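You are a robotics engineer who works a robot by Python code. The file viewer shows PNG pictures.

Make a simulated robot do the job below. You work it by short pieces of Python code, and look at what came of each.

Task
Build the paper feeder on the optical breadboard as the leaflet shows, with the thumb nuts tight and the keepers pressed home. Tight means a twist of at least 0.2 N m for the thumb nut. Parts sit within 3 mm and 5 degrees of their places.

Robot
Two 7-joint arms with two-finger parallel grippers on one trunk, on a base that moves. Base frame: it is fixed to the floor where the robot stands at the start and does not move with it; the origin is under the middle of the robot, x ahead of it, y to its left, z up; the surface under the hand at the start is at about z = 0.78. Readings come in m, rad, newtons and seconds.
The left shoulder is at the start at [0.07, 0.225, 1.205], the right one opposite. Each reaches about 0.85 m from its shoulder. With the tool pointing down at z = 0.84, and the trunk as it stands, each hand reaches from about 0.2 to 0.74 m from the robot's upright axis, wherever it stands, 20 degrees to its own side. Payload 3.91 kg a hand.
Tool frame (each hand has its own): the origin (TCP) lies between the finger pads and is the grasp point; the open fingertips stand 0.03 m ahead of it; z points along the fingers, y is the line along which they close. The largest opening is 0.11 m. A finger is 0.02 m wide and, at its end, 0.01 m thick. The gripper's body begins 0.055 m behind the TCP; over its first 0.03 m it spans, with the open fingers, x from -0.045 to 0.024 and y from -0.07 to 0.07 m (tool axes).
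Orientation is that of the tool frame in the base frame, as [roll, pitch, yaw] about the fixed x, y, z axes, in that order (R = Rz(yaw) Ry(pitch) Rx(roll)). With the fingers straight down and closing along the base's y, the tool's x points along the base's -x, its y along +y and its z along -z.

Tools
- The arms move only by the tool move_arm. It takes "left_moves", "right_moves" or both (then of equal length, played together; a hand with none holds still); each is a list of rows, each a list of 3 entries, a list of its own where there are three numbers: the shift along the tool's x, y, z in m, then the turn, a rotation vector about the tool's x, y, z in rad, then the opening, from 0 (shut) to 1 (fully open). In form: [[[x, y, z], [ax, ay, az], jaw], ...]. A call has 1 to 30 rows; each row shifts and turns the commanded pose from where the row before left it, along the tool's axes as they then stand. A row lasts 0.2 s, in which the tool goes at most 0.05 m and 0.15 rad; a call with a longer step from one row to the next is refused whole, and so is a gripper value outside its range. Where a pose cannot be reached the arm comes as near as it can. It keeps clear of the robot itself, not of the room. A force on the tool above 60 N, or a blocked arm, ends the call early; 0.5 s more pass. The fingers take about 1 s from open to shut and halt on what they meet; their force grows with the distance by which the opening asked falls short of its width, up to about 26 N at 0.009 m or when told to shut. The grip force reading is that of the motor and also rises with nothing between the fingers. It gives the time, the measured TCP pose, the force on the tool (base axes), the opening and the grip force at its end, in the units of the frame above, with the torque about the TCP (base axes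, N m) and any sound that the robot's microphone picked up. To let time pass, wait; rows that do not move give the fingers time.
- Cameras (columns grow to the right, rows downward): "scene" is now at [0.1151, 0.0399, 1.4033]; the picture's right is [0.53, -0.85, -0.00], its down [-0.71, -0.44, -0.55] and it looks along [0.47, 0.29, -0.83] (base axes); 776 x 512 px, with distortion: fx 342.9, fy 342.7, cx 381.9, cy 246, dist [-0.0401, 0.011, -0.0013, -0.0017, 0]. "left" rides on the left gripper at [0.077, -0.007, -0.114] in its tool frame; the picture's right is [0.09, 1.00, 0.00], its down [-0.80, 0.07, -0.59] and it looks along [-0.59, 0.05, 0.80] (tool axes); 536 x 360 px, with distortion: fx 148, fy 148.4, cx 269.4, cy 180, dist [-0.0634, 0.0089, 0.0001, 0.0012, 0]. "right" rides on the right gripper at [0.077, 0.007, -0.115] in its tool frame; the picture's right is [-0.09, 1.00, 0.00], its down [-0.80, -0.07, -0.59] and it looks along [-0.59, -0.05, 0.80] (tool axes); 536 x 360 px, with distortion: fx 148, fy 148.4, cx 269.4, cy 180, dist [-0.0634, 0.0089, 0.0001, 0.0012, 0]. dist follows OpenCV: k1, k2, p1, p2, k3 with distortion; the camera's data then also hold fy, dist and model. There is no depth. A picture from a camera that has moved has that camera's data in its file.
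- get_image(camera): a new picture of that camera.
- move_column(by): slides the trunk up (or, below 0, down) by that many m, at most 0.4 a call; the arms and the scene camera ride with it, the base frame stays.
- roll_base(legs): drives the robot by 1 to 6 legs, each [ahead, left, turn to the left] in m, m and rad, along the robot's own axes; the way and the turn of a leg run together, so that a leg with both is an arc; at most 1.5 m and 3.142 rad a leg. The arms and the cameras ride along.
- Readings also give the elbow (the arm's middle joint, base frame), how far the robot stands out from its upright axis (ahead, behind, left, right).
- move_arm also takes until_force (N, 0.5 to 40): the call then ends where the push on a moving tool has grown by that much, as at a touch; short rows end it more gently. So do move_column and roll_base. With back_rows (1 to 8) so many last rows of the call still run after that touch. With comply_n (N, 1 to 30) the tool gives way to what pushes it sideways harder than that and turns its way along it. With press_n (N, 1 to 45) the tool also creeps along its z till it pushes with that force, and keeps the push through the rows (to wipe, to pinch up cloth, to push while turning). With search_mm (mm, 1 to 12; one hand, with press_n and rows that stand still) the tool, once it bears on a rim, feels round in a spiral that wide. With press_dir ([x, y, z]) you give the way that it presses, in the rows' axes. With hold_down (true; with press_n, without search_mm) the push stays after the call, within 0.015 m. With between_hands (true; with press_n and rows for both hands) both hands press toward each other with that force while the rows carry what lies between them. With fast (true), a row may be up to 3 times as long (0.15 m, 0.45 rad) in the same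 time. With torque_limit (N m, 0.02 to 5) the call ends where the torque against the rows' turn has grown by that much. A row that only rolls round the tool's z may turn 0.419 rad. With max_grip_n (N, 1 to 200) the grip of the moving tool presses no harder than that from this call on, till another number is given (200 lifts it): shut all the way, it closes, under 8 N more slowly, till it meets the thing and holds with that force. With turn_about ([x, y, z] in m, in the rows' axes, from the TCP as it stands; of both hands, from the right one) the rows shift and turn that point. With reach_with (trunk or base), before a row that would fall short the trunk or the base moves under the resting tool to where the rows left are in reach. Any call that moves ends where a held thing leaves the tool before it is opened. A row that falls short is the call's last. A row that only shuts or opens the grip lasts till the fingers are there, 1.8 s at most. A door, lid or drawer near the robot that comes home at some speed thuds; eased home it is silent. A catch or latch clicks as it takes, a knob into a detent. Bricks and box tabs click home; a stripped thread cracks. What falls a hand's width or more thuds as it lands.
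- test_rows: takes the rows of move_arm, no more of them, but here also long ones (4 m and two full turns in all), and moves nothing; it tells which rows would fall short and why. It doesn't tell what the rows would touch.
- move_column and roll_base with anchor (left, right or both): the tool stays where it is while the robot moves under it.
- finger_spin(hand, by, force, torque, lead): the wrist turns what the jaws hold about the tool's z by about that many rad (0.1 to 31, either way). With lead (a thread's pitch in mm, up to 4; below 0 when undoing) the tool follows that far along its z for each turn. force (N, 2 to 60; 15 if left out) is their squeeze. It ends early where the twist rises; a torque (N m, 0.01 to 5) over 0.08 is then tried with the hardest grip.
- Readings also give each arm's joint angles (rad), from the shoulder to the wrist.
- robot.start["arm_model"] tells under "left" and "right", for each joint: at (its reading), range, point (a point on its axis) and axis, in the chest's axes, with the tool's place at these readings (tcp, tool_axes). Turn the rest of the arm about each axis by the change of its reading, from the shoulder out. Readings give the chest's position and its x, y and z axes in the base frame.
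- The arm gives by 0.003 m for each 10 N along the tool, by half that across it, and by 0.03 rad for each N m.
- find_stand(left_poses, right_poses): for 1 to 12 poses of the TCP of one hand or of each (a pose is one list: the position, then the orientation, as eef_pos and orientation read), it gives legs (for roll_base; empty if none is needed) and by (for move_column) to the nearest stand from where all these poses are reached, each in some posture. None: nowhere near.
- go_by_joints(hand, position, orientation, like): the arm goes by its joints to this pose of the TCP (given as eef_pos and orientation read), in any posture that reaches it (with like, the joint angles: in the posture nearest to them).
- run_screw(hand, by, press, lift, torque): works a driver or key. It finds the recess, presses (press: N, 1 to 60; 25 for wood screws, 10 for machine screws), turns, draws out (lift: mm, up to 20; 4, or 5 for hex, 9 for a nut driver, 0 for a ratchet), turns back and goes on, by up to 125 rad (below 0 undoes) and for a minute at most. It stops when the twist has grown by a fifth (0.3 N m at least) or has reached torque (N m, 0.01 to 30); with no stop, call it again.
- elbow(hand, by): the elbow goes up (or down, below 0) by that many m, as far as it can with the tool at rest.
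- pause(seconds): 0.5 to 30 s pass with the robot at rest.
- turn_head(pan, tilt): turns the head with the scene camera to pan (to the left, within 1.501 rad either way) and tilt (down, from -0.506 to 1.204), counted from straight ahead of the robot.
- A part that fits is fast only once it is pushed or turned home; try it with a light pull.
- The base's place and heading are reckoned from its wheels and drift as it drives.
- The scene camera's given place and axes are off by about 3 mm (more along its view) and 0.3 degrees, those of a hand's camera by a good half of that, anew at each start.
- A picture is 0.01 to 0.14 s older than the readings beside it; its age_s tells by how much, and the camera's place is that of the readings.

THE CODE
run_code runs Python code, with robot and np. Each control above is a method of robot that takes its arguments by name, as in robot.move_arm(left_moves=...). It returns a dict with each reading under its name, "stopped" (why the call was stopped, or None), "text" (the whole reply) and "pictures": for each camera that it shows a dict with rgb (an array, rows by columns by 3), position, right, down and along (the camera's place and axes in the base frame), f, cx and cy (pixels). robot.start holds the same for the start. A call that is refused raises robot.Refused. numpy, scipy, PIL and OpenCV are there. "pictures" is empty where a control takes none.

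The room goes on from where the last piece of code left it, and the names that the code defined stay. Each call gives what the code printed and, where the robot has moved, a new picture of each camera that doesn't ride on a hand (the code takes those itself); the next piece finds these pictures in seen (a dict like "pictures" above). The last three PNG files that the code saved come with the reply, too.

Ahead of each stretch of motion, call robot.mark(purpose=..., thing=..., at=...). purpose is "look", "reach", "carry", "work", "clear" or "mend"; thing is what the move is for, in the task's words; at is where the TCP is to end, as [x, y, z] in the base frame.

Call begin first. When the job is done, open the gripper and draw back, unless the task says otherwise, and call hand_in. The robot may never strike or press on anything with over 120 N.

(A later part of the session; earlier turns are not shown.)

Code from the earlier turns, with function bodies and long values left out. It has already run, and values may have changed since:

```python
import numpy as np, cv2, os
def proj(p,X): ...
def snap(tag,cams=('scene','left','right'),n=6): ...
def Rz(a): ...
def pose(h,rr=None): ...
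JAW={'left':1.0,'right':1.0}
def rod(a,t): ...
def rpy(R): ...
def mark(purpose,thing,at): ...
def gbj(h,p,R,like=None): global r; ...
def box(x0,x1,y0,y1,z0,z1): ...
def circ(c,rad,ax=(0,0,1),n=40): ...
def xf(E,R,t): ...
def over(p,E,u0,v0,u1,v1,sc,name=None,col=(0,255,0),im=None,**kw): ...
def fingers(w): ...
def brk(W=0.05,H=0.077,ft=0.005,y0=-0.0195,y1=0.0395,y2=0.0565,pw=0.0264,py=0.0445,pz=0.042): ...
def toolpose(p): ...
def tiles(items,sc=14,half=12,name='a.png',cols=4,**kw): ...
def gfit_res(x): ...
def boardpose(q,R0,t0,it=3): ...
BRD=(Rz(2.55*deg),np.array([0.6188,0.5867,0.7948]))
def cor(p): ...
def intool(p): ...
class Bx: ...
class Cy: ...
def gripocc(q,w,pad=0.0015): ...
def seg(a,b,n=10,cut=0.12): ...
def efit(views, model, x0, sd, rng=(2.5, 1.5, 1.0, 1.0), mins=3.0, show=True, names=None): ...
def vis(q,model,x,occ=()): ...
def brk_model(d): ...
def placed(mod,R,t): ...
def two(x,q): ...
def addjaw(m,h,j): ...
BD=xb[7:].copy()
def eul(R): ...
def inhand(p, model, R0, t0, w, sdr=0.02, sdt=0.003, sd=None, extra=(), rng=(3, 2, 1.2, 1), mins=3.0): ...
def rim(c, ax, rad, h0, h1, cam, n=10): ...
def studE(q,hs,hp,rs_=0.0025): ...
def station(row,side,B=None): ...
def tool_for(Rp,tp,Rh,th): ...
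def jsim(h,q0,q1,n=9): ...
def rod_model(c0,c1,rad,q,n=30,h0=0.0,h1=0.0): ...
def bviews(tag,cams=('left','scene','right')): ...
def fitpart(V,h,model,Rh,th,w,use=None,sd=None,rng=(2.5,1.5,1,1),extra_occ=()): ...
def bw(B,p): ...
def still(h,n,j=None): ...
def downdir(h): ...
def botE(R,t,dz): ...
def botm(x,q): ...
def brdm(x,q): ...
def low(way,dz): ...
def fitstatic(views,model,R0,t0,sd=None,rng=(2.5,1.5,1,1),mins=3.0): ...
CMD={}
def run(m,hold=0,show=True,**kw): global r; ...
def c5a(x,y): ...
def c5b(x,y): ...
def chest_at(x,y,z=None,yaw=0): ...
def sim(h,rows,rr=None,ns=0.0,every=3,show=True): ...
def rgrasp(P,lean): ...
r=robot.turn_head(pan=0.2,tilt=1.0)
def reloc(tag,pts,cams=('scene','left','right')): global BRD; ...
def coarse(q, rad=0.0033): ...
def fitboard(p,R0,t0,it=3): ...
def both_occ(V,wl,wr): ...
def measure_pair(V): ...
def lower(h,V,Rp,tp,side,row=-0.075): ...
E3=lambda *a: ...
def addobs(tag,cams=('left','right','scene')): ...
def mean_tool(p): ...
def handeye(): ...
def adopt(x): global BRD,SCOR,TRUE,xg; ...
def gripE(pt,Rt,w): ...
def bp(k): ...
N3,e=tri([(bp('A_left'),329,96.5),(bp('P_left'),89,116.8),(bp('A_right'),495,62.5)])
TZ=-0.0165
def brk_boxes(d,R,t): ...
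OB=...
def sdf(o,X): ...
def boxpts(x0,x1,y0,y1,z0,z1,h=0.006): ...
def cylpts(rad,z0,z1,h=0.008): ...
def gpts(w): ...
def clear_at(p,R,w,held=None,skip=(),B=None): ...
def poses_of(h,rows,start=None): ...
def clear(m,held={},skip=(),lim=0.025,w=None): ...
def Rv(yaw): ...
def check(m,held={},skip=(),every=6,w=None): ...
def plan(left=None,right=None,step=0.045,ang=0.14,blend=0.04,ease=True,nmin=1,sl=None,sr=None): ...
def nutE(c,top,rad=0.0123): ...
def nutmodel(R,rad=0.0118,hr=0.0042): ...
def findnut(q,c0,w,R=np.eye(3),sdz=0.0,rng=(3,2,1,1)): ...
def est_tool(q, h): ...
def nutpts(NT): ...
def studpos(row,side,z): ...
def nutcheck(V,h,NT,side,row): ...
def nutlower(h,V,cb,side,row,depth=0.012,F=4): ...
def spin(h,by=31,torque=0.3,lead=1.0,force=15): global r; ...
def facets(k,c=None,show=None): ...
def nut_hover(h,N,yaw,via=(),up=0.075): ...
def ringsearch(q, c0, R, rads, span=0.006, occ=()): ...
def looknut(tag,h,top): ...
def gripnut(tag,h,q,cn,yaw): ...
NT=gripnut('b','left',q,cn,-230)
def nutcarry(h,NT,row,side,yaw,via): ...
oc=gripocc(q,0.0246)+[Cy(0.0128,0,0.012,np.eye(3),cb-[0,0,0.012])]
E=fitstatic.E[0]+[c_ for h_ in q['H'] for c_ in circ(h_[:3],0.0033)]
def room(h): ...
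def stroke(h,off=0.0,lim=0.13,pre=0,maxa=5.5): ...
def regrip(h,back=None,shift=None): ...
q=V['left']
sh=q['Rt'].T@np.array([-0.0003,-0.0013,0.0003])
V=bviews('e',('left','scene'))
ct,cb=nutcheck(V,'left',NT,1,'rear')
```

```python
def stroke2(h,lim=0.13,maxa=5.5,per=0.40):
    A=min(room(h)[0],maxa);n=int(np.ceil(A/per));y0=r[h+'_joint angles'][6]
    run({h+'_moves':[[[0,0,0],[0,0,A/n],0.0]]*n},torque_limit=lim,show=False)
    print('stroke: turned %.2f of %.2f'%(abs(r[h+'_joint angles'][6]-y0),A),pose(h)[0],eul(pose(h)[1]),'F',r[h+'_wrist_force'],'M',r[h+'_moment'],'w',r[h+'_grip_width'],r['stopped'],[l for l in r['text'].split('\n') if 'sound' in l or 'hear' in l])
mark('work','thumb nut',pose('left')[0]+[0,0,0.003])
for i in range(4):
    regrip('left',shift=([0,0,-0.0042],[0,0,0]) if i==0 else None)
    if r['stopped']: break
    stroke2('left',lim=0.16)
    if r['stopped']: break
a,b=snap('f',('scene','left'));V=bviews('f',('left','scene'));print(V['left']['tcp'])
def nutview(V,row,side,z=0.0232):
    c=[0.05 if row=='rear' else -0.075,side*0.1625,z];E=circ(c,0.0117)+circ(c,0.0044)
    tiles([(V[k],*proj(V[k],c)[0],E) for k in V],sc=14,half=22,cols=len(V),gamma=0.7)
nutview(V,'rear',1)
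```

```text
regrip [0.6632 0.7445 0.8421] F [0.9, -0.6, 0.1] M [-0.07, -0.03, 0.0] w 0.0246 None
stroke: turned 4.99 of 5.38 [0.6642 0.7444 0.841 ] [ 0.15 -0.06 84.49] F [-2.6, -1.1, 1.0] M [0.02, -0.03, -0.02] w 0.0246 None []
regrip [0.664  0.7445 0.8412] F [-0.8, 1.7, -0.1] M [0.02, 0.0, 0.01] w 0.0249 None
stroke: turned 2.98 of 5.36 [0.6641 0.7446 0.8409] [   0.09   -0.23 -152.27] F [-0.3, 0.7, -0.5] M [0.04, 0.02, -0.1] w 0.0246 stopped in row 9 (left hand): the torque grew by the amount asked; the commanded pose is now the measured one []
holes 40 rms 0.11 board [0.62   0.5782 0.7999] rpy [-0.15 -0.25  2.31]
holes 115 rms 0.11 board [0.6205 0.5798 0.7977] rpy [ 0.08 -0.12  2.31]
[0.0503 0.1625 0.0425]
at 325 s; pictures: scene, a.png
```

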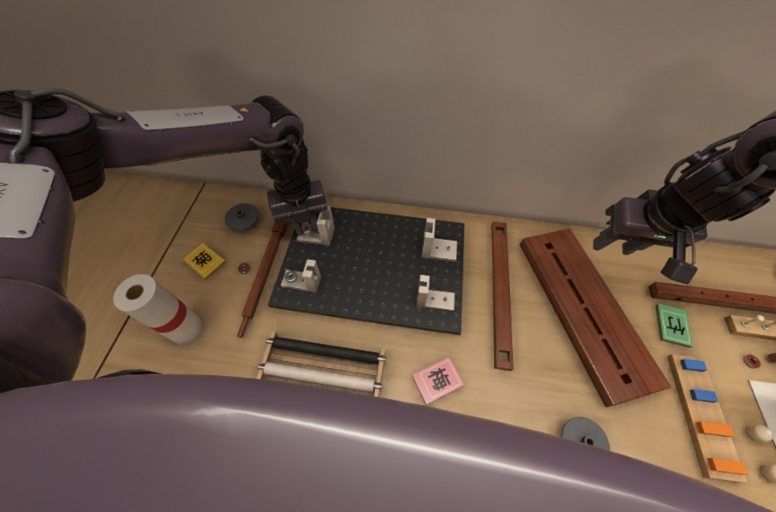

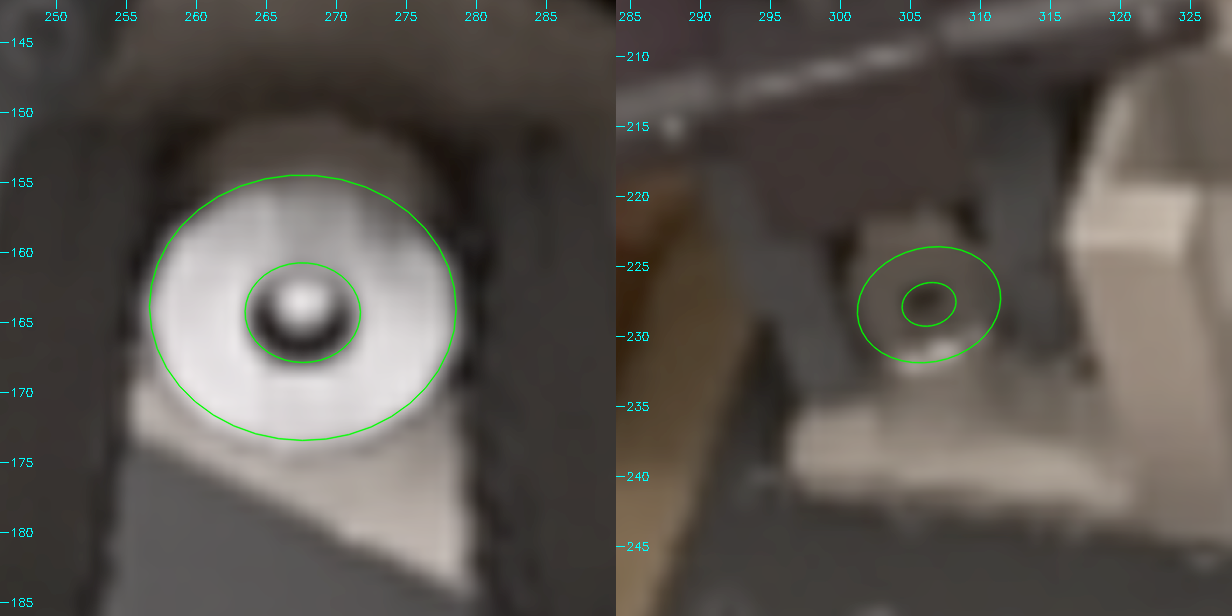

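```python
def tighten(h,lim=0.25,A=1.1,per=0.06):
    regrip(h,back=0.4 if room(h)[0]>A else 1.2);run(still(h,2),show=False);print('baseline',r[h+'_moment'])
    stroke2(h,lim=lim,maxa=A,per=per)
mark('work','thumb nut',pose('left')[0])
tighten('left')
```

```text
regrip [0.664  0.7444 0.8411] F [0.2, 0.2, 0.9] M [0.02, -0.02, 0.03] w 0.0247 None
baseline [-0.01, -0.01, 0.03]
stroke: turned 0.99 of 1.10 [0.6647 0.7445 0.8408] [  0.09  -0.17 168.08] F [-0.5, 0.6, 0.8] M [0.05, -0.02, 0.12] w 0.0246 None []
at 334 s; pictures: scene
```

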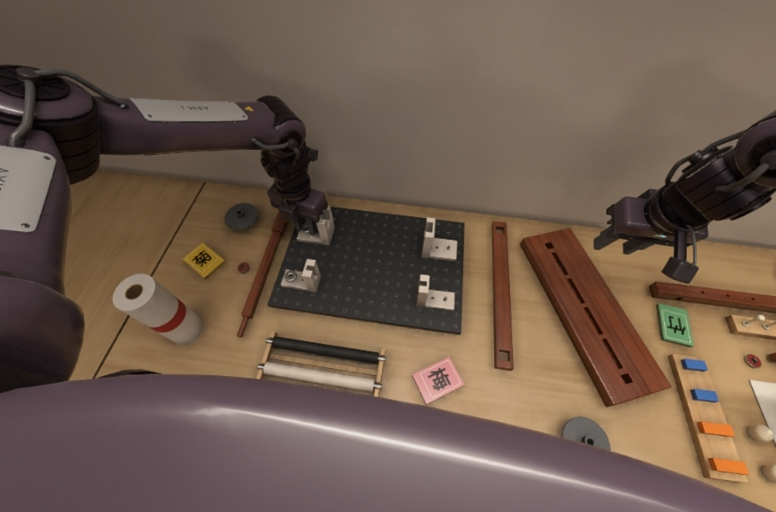

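```python
tighten('left',lim=0.22,A=0.7,per=0.04)
a,b=snap('g',('scene','left'));facets('f_left');facets('g_left')
```

```text
regrip [0.664  0.7445 0.8408] F [-0.4, 2.1, 0.3] M [0.06, 0.03, 0.06] w 0.0246 None
baseline [0.01, 0.0, 0.03]
stroke: turned 0.64 of 0.70 [0.6637 0.7447 0.8407] [ -0.03   0.   151.24] F [0.9, 3.8, 0.2] M [0.05, -0.02, 0.2] w 0.0247 None []
pts [67] rms 0.16
  x=-2.10(0.08) y=0.05(0.07) R=11.73(0.06) r=4.35(0.10)
f_left yaw -152.32 {8: np.float64(0.03), 10: np.float64(0.09), 12: np.float64(0.08), 14: np.float64(0.02), 16: np.float64(0.04), 18: np.float64(0.05), 20: np.float64(0.03), 24: np.float64(0.03)} 12-phase in tool 2.3 in board 25.4
pts [71] rms 0.18
  x=-1.63(0.08) y=0.28(0.07) R=11.82(0.06) r=4.33(0.10)
g_left yaw 151.31 {8: np.float64(0.02), 10: np.float64(0.02), 12: np.float64(0.12), 14: np.float64(0.05), 16: np.float64(0.03), 18: np.float64(0.01), 20: np.float64(0.01), 24: np.float64(0.01)} 12-phase in tool 5.9 in board 25.4
at 343 s; pictures: scene
```

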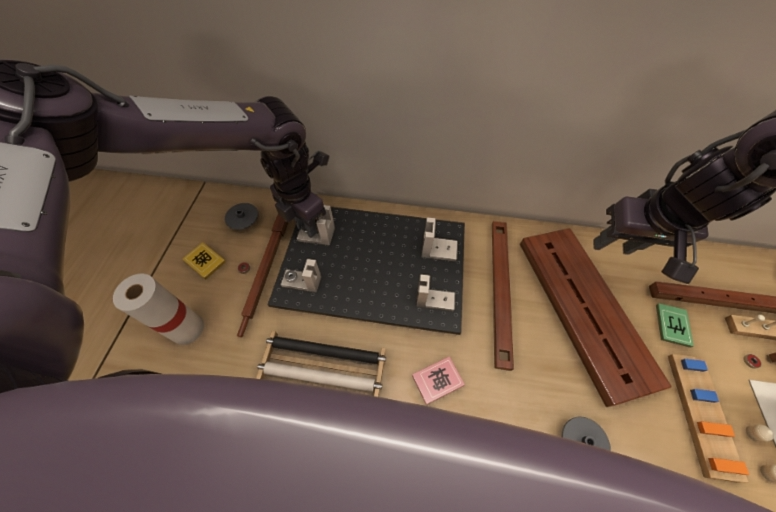

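```python
def toppress(h,up=0.0145,F=40,lim=0.28,A=0.9,back=0.0):
    rows=[[[0,0,0],[0,0,0],0.30],[[0,0,-up],[0,0,-min(back,0.14)],0.30],[[0,0,0],[0,0,0],0.115]]
    run({h+'_moves':rows},show=False)
    run({h+'_moves':[[[0,0,0.002],[0,0,0],0.115]]*5},until_force=5,show=False);print('touch',pose(h)[0],r['stopped'])
    run(still(h,5),press_n=F,hold_down=True,show=False);print('pressed',pose(h)[0],r[h+'_wrist_force'],r[h+'_moment'],r[h+'_grip_width'],r['stopped'])
    n=int(A/0.06);y0=r[h+'_joint angles'][6]
    run({h+'_moves':[[[0,0,0],[0,0,0.06],0.115]]*n},press_n=F,torque_limit=lim,show=False)
    print('turned %.2f'%abs(r[h+'_joint angles'][6]-y0),pose(h)[0],r[h+'_wrist_force'],r[h+'_moment'],r[h+'_grip_width'],r['stopped'],r['text'].split('head pan')[1])
mark('work','thumb nut',pose('left')[0]+[0,0,0.011])
toppress('left')
a,b=snap('h',('scene','left'));V=bviews('h',('left','scene'));print(V['left']['tcp']);nutview(V,'rear',1)
```

```text
touch [0.6649 0.7448 0.8522] stopped in row 4 (left hand): the force on the tool changed by as much as was asked; the commanded pose now lies on the row's line, as far along as the tool got
pressed [0.6635 0.7436 0.8525] [-8.8, 3.9, 42.3] [0.11, 0.33, -0.07] 0.0127 None
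turned 0.04 [0.6677 0.744  0.8537] [0.7, -0.5, 2.8] [-0.04, -0.05, 0.0] 0.0128 stopped in row 3 (left hand): the torque grew by the amount asked; the commanded pose is now the measured one , tilt: [0.202, 0.998]
stopped in row 3 (left hand): the torque grew by the amount asked; the commanded pose is now the measured one
holes 76 rms 0.07 board [0.6178 0.5782 0.799 ] rpy [-0.26  0.01  2.27]
holes 115 rms 0.10 board [0.6202 0.5797 0.7979] rpy [ 0.08 -0.16  2.31]
[0.0548 0.162  0.0546]
at 348 s; pictures: scene, a.png
```

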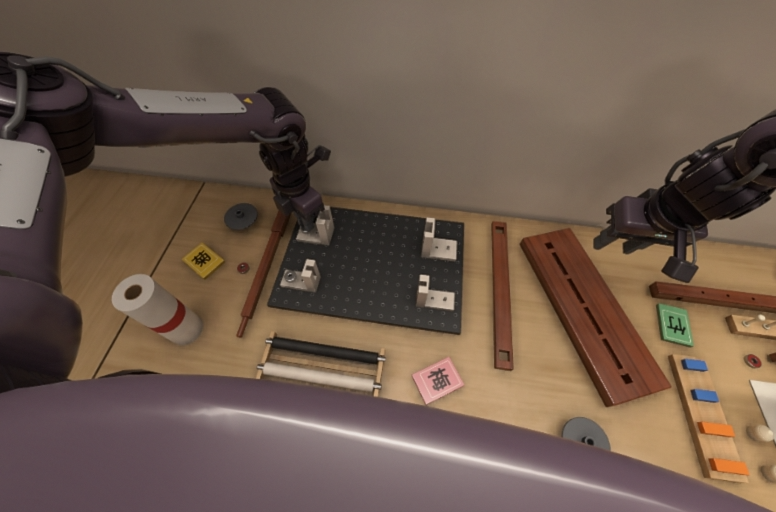

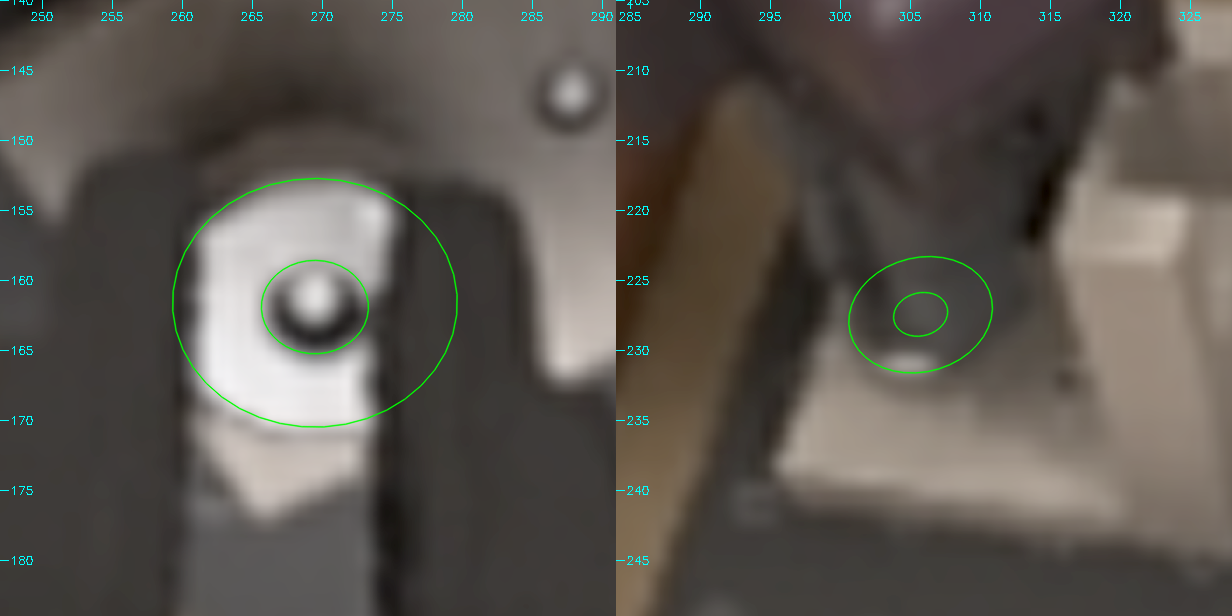

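```python
def press_turn(h,F=40,lim=0.33,A=0.72,lat=(-0.0033,0.0008)):
    Rt=pose(h)[1];d=Rt.T@np.array([lat[0],lat[1],0])/3
    run({h+'_moves':[[[float(d[0]),float(d[1]),0],[0,0,0],0.115]]*3+[[[0,0,0],[0,0,0],0.115]]*3},press_n=F,hold_down=True,show=False);print('pressed',pose(h)[0],r[h+'_wrist_force'],r[h+'_moment'],r[h+'_grip_width'],r['stopped'])
    n=int(A/0.06);y0=r[h+'_joint angles'][6]
    run({h+'_moves':[[[0,0,0],[0,0,0.06],0.115]]*n},press_n=F,torque_limit=lim,show=False)
    print('turned %.2f'%abs(r[h+'_joint angles'][6]-y0),pose(h)[0],r[h+'_wrist_force'],r[h+'_moment'],r[h+'_grip_width'],r['stopped'])
q=V['left'];t1=np.array([0.05,0.1625,q['tcp'][2]+0.0015])
mark('work','thumb nut',bw(BRD,t1))
run(plan(left=[(q['tcp']+[0,0,0.0015],),(t1,),(t1-[0,0,0.001],)],sl=q,step=0.003,blend=0.0005,ease=False),show=False)
run({'left_moves':[[[0,0,0.0015],[0,0,0],0.115]]*4},until_force=4,show=False);print('touch',pose('left')[0],r['stopped'])
press_turn('left')
a,b=snap('i',('scene','left'));V=bviews('i',('left','scene'));print(V['left']['tcp']);nutview(V,'rear',1)
```

```text
touch [0.663  0.7451 0.8531] stopped in row 3 (left hand): the force on the tool changed by as much as was asked; the commanded pose now lies on the row's line, as far along as the tool got
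pressed [0.6624 0.7445 0.8529] [-2.0, 1.7, 40.4] [0.02, 0.18, -0.06] 0.0128 None
turned 0.23 [0.6655 0.7453 0.8526] [0.8, 0.5, 3.7] [-0.01, 0.02, -0.01] 0.0125 stopped in row 6 (left hand): the torque grew by the amount asked; the commanded pose is now the measured one
holes 64 rms 0.11 board [0.6187 0.5798 0.7982] rpy [-0.14  0.07  2.3 ]
holes 115 rms 0.11 board [0.6204 0.5799 0.7979] rpy [ 0.05 -0.17  2.31]
[0.0525 0.1633 0.0545]
at 354 s; pictures: scene, a.png
```

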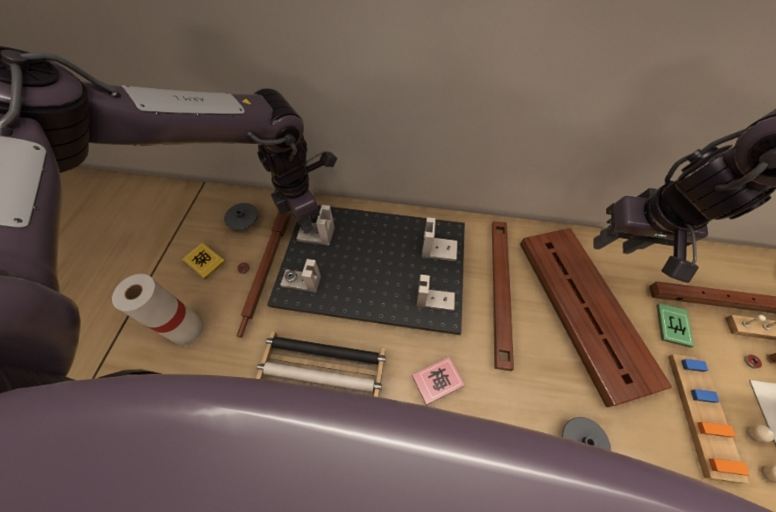

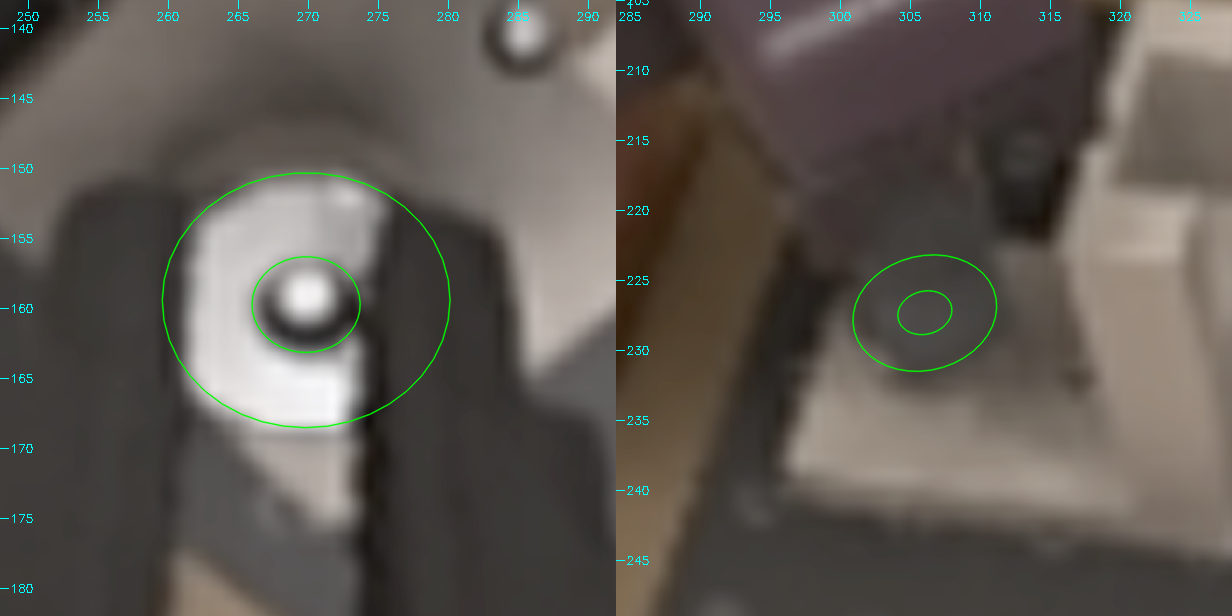

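```python
OB['nutRL']=[Cy(0.0128,0.011,0.024,np.eye(3),[0.05,0.1625,0])]
CMD.clear();p0,R0=pose('left');Pt=studpos('front',1,0.0545+0.005)
mark('reach','thumb nut',Pt-[0,0,0.005])
m=plan(left=[(p0+[0,0,0.02],),(Pt+[0,0,0.015],Rv(-195)),(Pt,)],step=0.03,blend=0.015);clear(m)
run(m,hold=1)
a,b=snap('j',('scene','left'));V=bviews('j',('left','scene'));print(V['left']['tcp']);nutview(V,'front',1)
```

```text
clearance left {'fing-nutFL': (6, 6), 'fing-nutRL': (7, 0), 'fing-FL': (15, 5), 'fing-RL': (18, 1)}
  meas-cmd left [-0.6  0.1 -0.9] [-0.01  0.13 -0.07]
t 356.2 stopped None
  left [0.5376 0.7389 0.8569] rpy* [  0.03   0.   164.93] F [0.1, -0.2, -0.9] M [-0.01, -0.02, -0.01] w 0.0131 gf 0.0 q [ 1.58  0.98 -2.11  1.86 -1.06 -0.14 -0.98]
  > left joints allow a turn about the tool's z of: [2.094, -4.014]
holes 54 rms 0.05 board [0.6178 0.5777 0.7986] rpy [-0.26  0.09  2.34]
holes 112 rms 0.11 board [0.6204 0.5799 0.7977] rpy [ 0.05 -0.19  2.31]
[-0.0757  0.1626  0.0591]
at 356 s; pictures: scene, a.png
```

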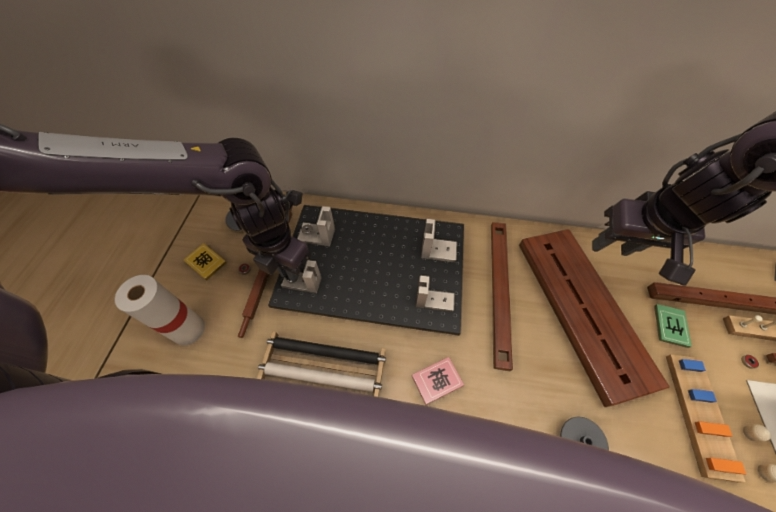

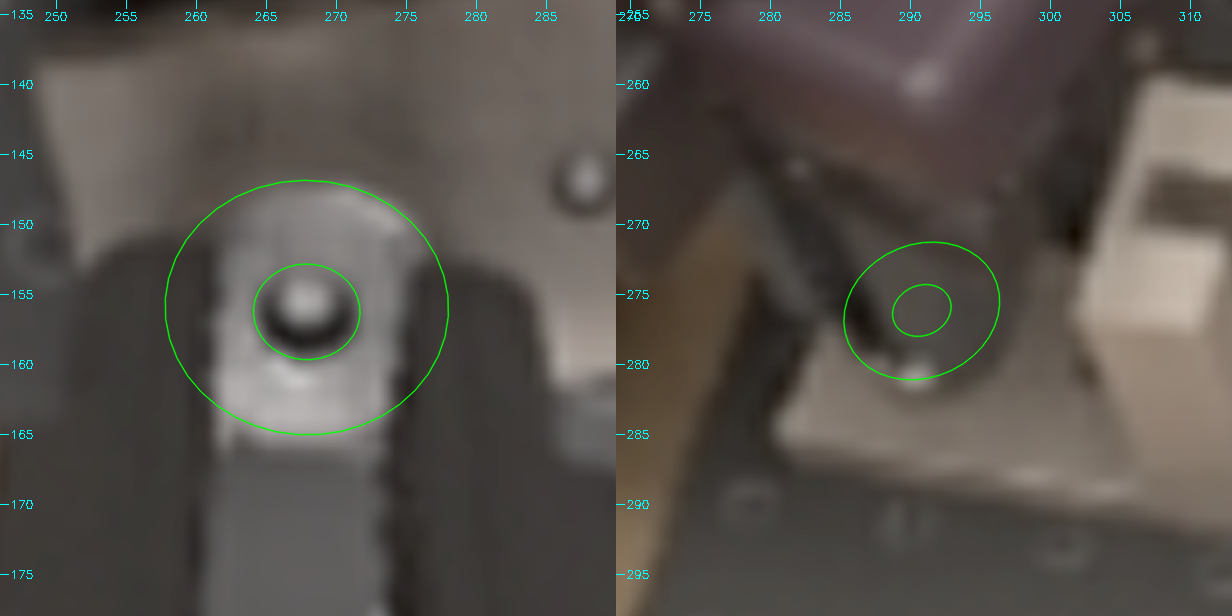

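```python
mark('work','thumb nut',Pt-[0,0,0.005])
run({'left_moves':[[[0,0,0.0015],[0,0,0],0.115]]*6},until_force=4,show=False);print('touch',pose('left')[0],r['stopped'])
press_turn('left',lat=(-0.003,0.0))
CMD.clear();p0,R0=pose('left');print(eul(R0))
Pn=bw(BRD,[N3[0],N3[1],TZ+0.0325])
m=plan(left=[(p0+[0,0,0.03],None,0.2),([0.54,0.88,0.90],Rv(-165),0.33),([0.51,1.02,0.895],Rv(-130)),(Pn+[0.003,0.005,0.06],Rv(-118)),(Pn+[0,0,0.025],)],step=0.04);check(m)
```

```text
touch [0.5377 0.7386 0.8538] stopped in row 5 (left hand): the force on the tool changed by as much as was asked; the commanded pose now lies on the row's line, as far along as the tool got
pressed [0.5374 0.7386 0.8537] [-0.5, 5.8, 39.6] [-0.1, 0.16, -0.04] 0.0131 None
turned 0.10 [0.5389 0.7381 0.8539] [-0.1, -0.7, 4.0] [-0.06, 0.03, -0.01] 0.0132 stopped in row 3 (left hand): the torque grew by the amount asked; the commanded pose is now the measured one
[ -0.15   0.34 158.51]
14 rows: every row is in reach
 clearance left {'fing-FL': (11, 0), 'fing-nutFL': (12, 0), 'body-roll': (15, 13)}
   5 [0.537 0.88  0.9  ] [ 1.7   1.32 -2.08  1.76 -1.18 -0.04 -0.87] e 0.000 elbow [0.29 0.98 1.27]
   11 [0.454 1.014 0.879] [ 1.67  1.65 -2.1   1.62 -1.14 -0.03 -0.55] e 0.000 elbow [0.19 0.99 1.26]
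   13 [0.439 1.008 0.84 ] [ 1.61  1.63 -2.19  1.62 -0.99 -0.03 -0.49] e 0.000 elbow [0.2  0.99 1.26]
at 360 s; pictures: scene
```

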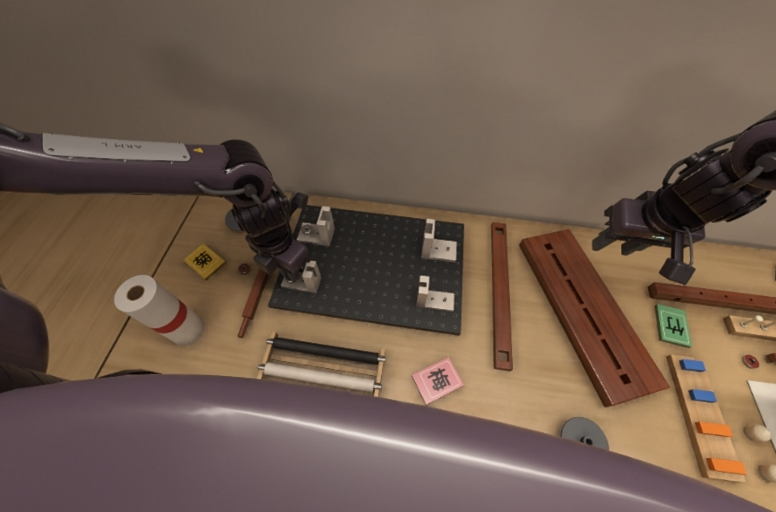

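```python
mark('reach','thumb nut',Pn)
run(m,hold=1)
q,cn=looknut('k','left',bw(BRD,[N3[0],N3[1],-0.0044]))
```

```text
meas-cmd left [ 3.9 -0.7 -3.4] [-0.05 -0.27 -0.29]
t 364.0 stopped None
  left [0.444  1.0097 0.8356] rpy* [   0.38    0.11 -118.29] F [-0.7, 0.1, 0.5] M [0.02, 0.0, 0.0] w 0.0361 gf 0.0 q [ 1.46  1.61 -2.05  1.62 -0.97 -0.02 -0.48]
  > left joints allow a turn about the tool's z of: [2.443, -3.491]
pts [69] rms 0.15
  x=438.56(0.09) y=1008.00(0.08) R=11.61(0.07) r=4.19(0.10)
nut [0.4386 1.008  0.7936] expected [0.4401 1.0104 0.7936] tcp [0.4429 1.0069 0.8359] cmd [0.4401 1.0104 0.839 ]
at 364 s; pictures: scene, a.png
```

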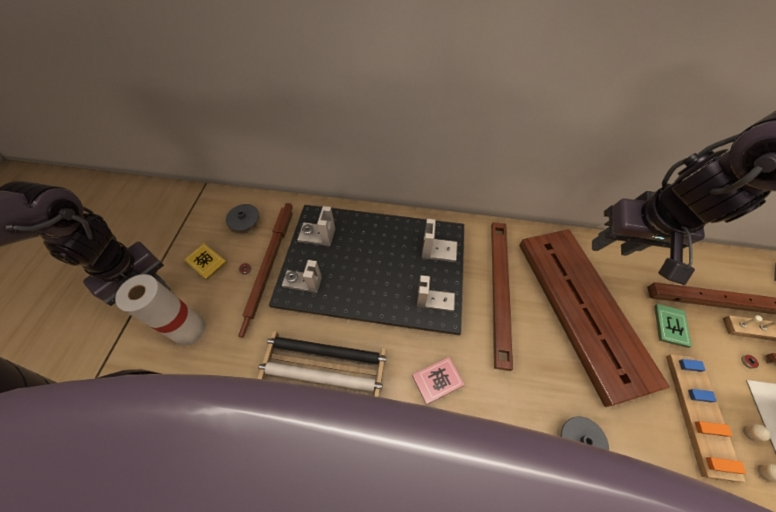

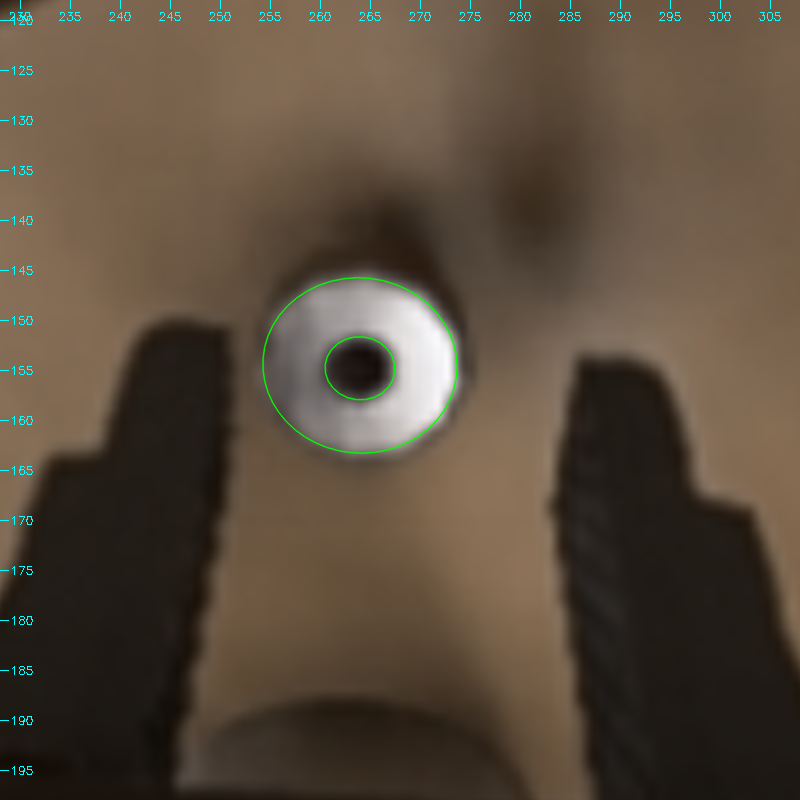

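```python
NT=gripnut('l','left',q,cn,-118)
CMD['left']=pose('left')
p0=CMD['left'][0];Rt=Rv(-10);Ph=studpos('front',-1,0.038)-Rt@NT
m=plan(left=[(p0+[0.005,0.006,0.05],),([0.54,1.0,0.90],Rv(-118)),([0.57,0.80,0.935],Rv(-90)),([0.555,0.45,0.935],Rv(-20)),(Ph+[0,0,0.04],Rt),(Ph,)],step=0.045)
check(m,held={'left':nutpts(NT)},w={'left':0.025})
```

```text
meas-cmd left [ 3.3  1.3 -3.8] [-0.14 -0.11 -0.58]
t 366.4 stopped None
  left [0.4389 1.0128 0.8139] rpy* [   0.09   -0.11 -118.29] F [-0.4, 0.5, -0.5] M [0.02, 0.03, 0.02] w 0.0247 gf 26.2 q [ 1.39  1.55 -2.1   1.56 -0.86  0.01 -0.47]
  > left joints allow a turn about the tool's z of: [2.443, -3.316]
pts [73] rms 0.14
  x=-2.33(0.07) y=-0.04(0.07) R=11.63(0.06) r=4.11(0.09)
20 rows: every row is in reach
 clearance left {'fing-FR': (9, 19), 'held-table': (11, 0), 'fing-table': (14, 0), 'held-FR': (16, 19), 'body-roll': (19, 0)}
   5 [0.552 0.896 0.92 ] [ 1.56  1.31 -1.88  1.67 -1.25 -0.03  0.12] e 0.000 elbow [0.29 0.98 1.27]
   11 [0.561 0.648 0.937] [ 1.5   0.79 -1.74  1.86 -1.37 -0.12  1.59] e 0.000 elbow [0.42 0.89 1.26]
   17 [0.548 0.422 0.91 ] [ 1.37  0.09 -1.68  1.44 -1.42 -0.19  2.71] e 0.000 elbow [0.49 0.7  1.22]
   19 [0.546 0.412 0.86 ] [ 1.29  0.03 -1.74  1.32 -1.33 -0.23  2.69] e 0.000 elbow [0.48 0.68 1.19]
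at 366 s; pictures: scene, a.png
```

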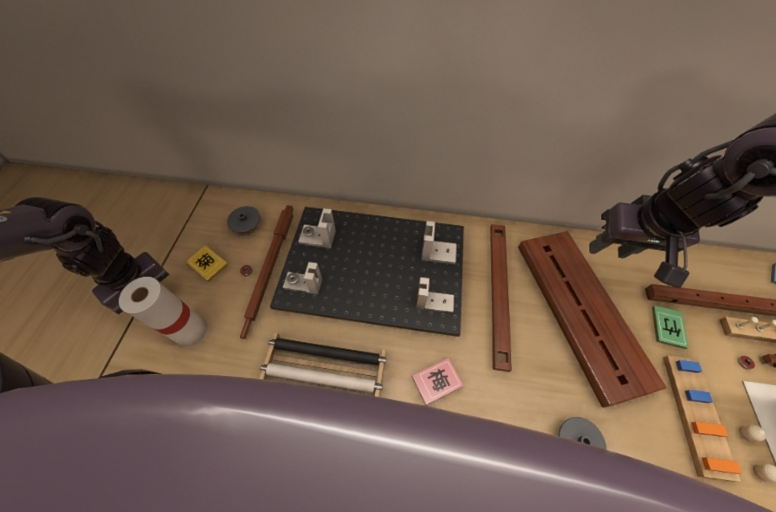

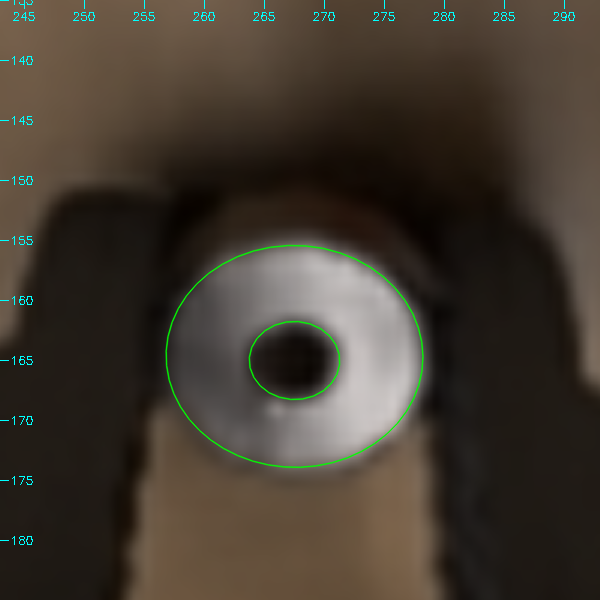

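```python
mark('carry','thumb nut',Ph-[0,0,0.011])
run(m,hold=1)
a,b,c=snap('m');V=bviews('m',('left','scene'));ct,cb=nutcheck(V,'left',NT,-1,'front')
```

```text
meas-cmd left [ 4.7 -0.   1.1] [-0.19  0.1  -0.  ]
t 371.5 stopped None
  left [0.5539 0.4145 0.8589] rpy* [ -0.21  -0.06 -10.  ] F [0.3, 0.9, -1.7] M [-0.01, -0.03, 0.01] w 0.0247 gf 26.2 q [ 1.41  0.01 -1.92  1.35 -1.19 -0.09  2.76]
  > left joints allow a turn about the tool's z of: [6.283, -0.349]
holes 82 rms 0.23 board [0.6192 0.58   0.7988] rpy [ 0.08 -0.01  2.27]
holes 100 rms 0.15 board [0.6203 0.5799 0.7982] rpy [-0.01 -0.14  2.33]
pts [63] rms 0.25
  x=-3.66(0.10) y=0.30(0.10) R=11.81(0.07) r=4.17(0.18)
nut in tool [-3.6629  0.3038 21.3   ] in board [ -69.4816 -162.5587   38.1016] off [ 5.5184 -0.0587] tool tilt [-0.15 -0.25]
at 372 s; pictures: scene, a.png
```

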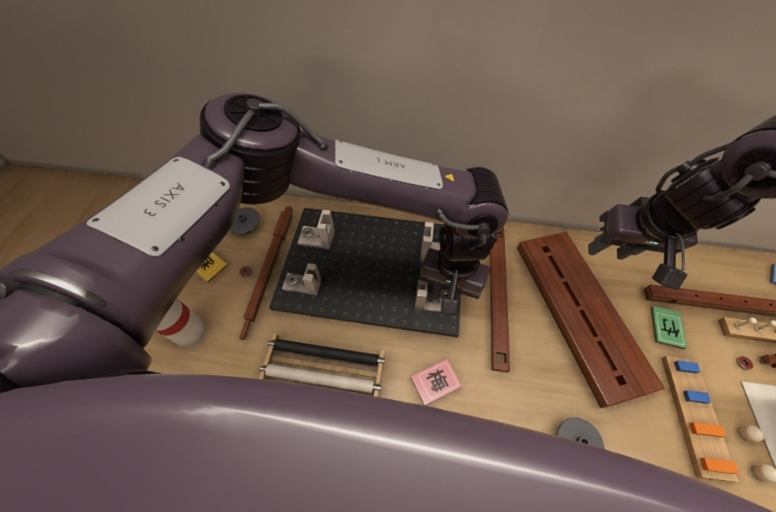

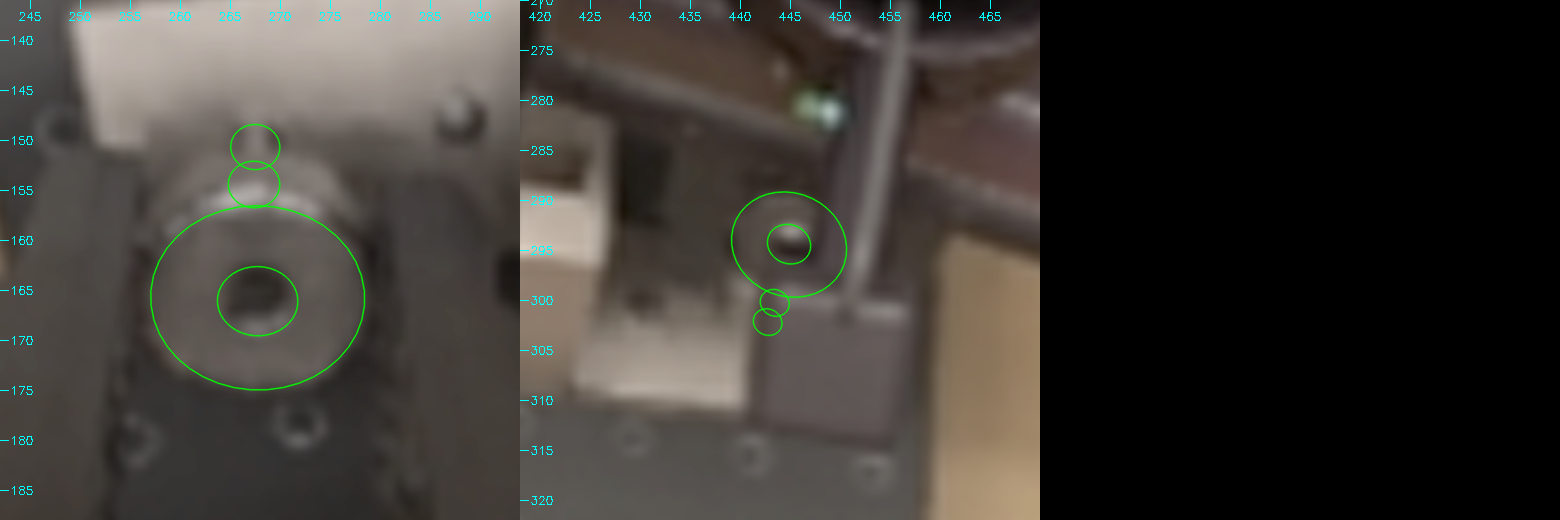

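```python
q=V['left'];cb=q['tcp']+q['Rt']@np.array([-0.0020,0,0.0205]);print(cb)
nutlower('left',V,cb,-1,'front',depth=0.015)
mark('work','thumb nut',pose('left')[0]-[0,0,0.006])
stroke('left',off=-0.0018,pre=2)
a,b=snap('n',('scene','left'));V=bviews('n',('left','scene'));print(V['left']['tcp']);nutview(V,'front',-1,0.027)
```

```text
[-0.0712 -0.1625  0.0389]
t 373.5 stopped stopped in row 7 (left hand): the force on the tool changed by as much as was asked; the commanded pose now lies on the row's line, as far along as the tool got
  left [0.5474 0.4155 0.8533] rpy* [ 0.26  0.   -9.83] F [-0.1, -0.2, -0.8] M [-0.01, 0.0, -0.01] w 0.0247 gf 26.0 q [ 1.4   0.   -1.92  1.36 -1.2  -0.1   2.77]
  > left joints allow a turn about the tool's z of: [6.283, -0.349]
  > stopped in row 7 (left hand): the force on the tool changed by as much as was asked; the commanded pose now lies on the row's line, as far along as the tool got
stroke: turned 4.99 of 5.50, dz -6.5 mm [0.55   0.4141 0.8468] [-0.21 -0.63 34.58] F [4.2, -0.7, 0.8] M [-0.02, -0.17, 0.0] w 0.0247 None []
holes 31 rms 0.12 board [0.6188 0.5805 0.7995] rpy [ 0.09 -0.13  2.09]
holes 110 rms 0.18 board [0.62   0.5798 0.7984] rpy [-0.1  -0.13  2.24]
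[-0.076  -0.163   0.0474]
at 377 s; pictures: scene, a.png
```

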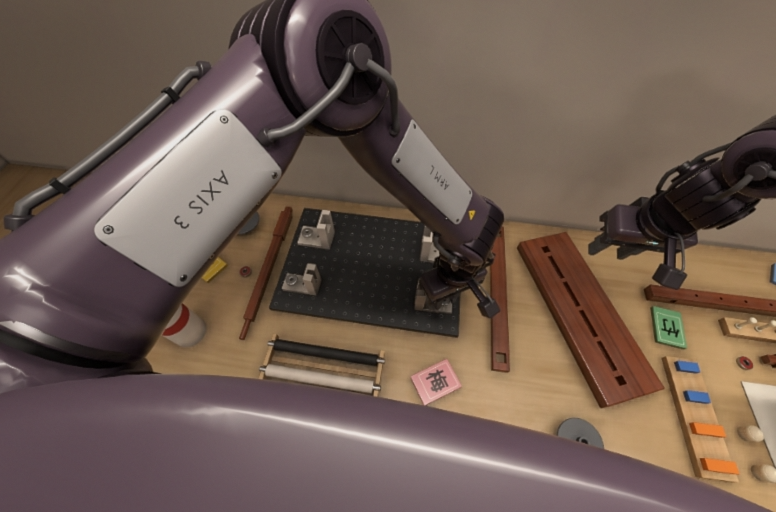

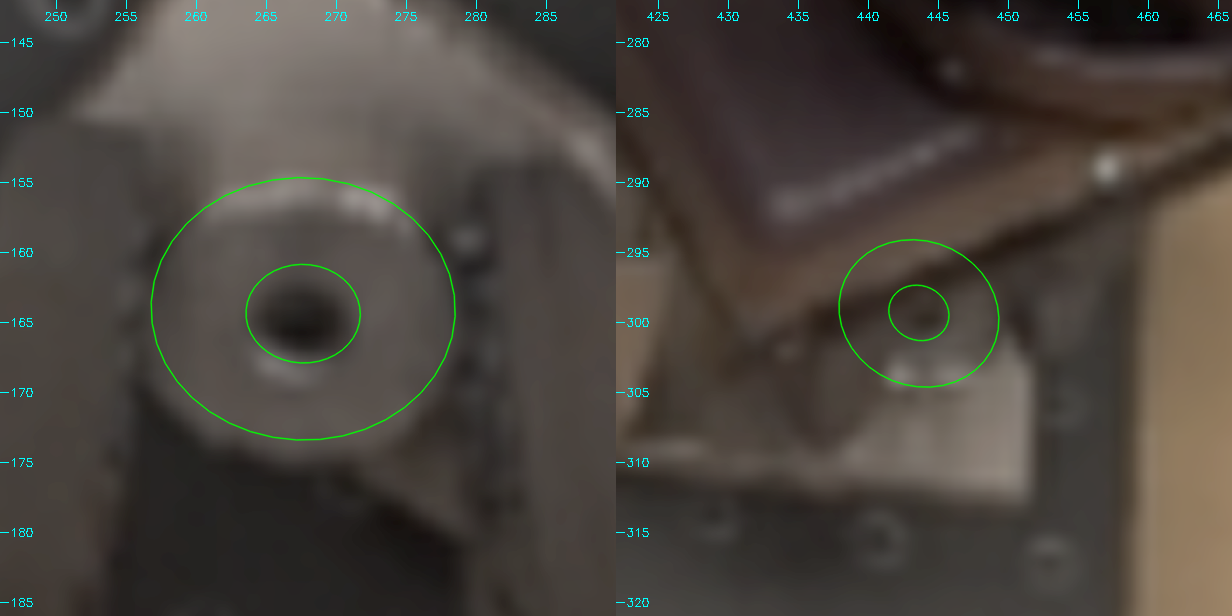

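```python
import inspect
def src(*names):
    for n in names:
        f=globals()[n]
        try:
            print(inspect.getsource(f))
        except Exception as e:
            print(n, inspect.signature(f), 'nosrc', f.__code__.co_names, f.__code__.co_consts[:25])
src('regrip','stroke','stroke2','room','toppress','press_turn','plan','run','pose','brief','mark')
print(CMD, JAW)
```

```text
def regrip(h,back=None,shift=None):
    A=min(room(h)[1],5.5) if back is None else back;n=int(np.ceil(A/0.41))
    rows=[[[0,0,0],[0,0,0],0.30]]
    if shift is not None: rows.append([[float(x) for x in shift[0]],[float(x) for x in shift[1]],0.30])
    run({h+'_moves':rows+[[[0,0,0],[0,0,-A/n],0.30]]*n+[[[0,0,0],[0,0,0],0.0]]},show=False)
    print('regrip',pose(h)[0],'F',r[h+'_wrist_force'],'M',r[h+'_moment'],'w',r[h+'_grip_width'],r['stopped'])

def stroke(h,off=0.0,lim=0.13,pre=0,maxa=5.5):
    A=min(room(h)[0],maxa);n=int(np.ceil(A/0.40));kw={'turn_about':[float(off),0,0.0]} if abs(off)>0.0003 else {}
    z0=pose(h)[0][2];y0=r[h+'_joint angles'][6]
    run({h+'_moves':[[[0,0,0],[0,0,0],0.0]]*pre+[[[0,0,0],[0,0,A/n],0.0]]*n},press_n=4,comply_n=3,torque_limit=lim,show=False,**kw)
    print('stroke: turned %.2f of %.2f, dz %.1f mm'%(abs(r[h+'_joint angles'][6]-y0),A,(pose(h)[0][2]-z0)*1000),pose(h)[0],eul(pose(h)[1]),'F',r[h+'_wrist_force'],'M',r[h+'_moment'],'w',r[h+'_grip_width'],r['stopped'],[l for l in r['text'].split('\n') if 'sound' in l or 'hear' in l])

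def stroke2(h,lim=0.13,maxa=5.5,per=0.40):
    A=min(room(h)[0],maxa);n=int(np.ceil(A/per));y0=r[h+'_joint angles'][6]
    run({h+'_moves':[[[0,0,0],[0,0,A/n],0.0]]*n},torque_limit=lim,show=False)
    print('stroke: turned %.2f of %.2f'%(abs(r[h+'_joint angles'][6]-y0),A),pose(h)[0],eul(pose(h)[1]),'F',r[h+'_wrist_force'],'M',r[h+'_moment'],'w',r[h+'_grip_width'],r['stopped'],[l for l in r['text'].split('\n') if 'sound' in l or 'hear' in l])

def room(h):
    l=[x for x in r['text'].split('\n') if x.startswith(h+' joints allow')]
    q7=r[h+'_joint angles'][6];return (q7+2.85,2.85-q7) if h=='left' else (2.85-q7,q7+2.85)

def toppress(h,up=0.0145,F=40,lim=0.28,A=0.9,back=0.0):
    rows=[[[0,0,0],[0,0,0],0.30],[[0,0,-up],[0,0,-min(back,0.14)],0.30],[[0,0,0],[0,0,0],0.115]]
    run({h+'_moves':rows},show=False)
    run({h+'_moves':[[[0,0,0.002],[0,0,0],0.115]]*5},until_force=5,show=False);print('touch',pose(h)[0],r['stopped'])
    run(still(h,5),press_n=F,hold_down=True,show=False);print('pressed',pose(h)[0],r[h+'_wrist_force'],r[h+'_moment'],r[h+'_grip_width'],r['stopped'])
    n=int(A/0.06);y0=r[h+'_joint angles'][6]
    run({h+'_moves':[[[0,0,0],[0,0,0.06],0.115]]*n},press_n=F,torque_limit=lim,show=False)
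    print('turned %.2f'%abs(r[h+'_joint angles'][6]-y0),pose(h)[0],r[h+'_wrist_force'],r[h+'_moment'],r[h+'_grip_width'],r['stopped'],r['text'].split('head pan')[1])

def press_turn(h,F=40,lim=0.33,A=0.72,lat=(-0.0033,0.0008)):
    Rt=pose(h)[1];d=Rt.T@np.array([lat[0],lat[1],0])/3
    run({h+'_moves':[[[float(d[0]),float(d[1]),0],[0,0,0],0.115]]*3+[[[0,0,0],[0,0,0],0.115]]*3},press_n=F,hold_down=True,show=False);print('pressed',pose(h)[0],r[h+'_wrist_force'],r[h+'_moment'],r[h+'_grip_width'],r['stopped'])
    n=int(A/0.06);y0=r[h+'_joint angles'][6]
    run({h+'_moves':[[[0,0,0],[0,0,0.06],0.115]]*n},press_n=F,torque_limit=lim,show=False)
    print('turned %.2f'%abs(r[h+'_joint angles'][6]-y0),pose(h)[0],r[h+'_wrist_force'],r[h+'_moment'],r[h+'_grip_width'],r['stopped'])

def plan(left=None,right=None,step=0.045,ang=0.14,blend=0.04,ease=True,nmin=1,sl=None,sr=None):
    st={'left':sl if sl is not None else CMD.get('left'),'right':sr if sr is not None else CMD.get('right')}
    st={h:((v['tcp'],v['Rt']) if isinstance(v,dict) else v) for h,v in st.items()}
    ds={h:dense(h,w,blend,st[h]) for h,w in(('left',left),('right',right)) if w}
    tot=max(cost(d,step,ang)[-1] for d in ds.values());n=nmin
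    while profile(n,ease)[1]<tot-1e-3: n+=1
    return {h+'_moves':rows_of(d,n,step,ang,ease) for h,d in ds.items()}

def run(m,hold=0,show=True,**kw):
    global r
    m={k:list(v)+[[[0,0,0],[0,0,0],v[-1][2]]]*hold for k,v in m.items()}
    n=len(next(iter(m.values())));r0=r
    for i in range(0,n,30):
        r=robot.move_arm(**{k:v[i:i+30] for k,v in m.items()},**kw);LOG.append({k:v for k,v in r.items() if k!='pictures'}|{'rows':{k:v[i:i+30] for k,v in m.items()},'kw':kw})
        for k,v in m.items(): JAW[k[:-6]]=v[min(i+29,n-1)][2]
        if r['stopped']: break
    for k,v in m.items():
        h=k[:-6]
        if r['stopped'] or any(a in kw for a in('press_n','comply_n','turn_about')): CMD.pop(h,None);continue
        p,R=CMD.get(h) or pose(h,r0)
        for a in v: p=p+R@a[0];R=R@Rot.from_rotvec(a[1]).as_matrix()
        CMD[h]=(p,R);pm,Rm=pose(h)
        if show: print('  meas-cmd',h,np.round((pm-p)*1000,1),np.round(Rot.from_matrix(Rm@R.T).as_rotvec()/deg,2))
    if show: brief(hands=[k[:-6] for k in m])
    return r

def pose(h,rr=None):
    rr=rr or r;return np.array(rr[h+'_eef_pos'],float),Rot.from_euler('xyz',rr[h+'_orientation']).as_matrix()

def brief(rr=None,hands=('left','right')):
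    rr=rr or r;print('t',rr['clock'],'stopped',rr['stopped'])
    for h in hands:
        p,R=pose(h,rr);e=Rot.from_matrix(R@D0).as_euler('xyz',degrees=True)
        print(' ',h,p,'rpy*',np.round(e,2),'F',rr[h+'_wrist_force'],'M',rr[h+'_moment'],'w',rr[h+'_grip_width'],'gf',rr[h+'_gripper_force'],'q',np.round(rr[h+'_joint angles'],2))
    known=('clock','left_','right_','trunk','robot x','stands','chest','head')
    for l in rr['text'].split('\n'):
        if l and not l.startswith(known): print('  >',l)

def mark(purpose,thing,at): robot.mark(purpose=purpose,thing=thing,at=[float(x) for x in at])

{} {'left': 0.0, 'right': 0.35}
at 377 s; pictures: none, as the robot has not moved
```

```python
mark('work','thumb nut',studpos('front',-1,0.043))
Rt=pose('left')[1];d=Rt.T@BRD[0]@np.array([0.001,0.0005,-0.003])
regrip('left',shift=(d,[0,0,0]));stroke2('left',lim=0.16)
regrip('left');stroke2('left',lim=0.16)
a,b=snap('n3a',('scene','left'));V=bviews('n3a',('left','scene'));print(V['left']['tcp'])
nutview(V,'front',-1,z=0.025)
```

```text
regrip [0.549  0.4152 0.8415] F [1.5, 1.9, 0.7] M [-0.03, -0.03, 0.03] w 0.0248 None
stroke: turned 4.76 of 5.09 [0.5502 0.4133 0.8423] [-0.32 -0.52 34.01] F [5.3, -1.4, -0.3] M [-0.03, -0.06, 0.01] w 0.0247 None []
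regrip [0.5494 0.4145 0.8418] F [1.7, 1.6, 0.1] M [0.06, -0.02, 0.04] w 0.0247 None
stroke: turned 5.04 of 5.38 [0.5498 0.4141 0.8417] [-0.09 -0.57 33.49] F [4.4, -2.3, 0.2] M [-0.03, -0.04, 0.03] w 0.0247 None []
holes 32 rms 0.14 board [0.619  0.5824 0.7991] rpy [0.01 0.19 2.14]
holes 101 rms 0.15 board [0.6202 0.5798 0.7982] rpy [-0.09 -0.19  2.25]
[-0.0763 -0.1629  0.0432]
at 394 s; pictures: scene, a.png
```

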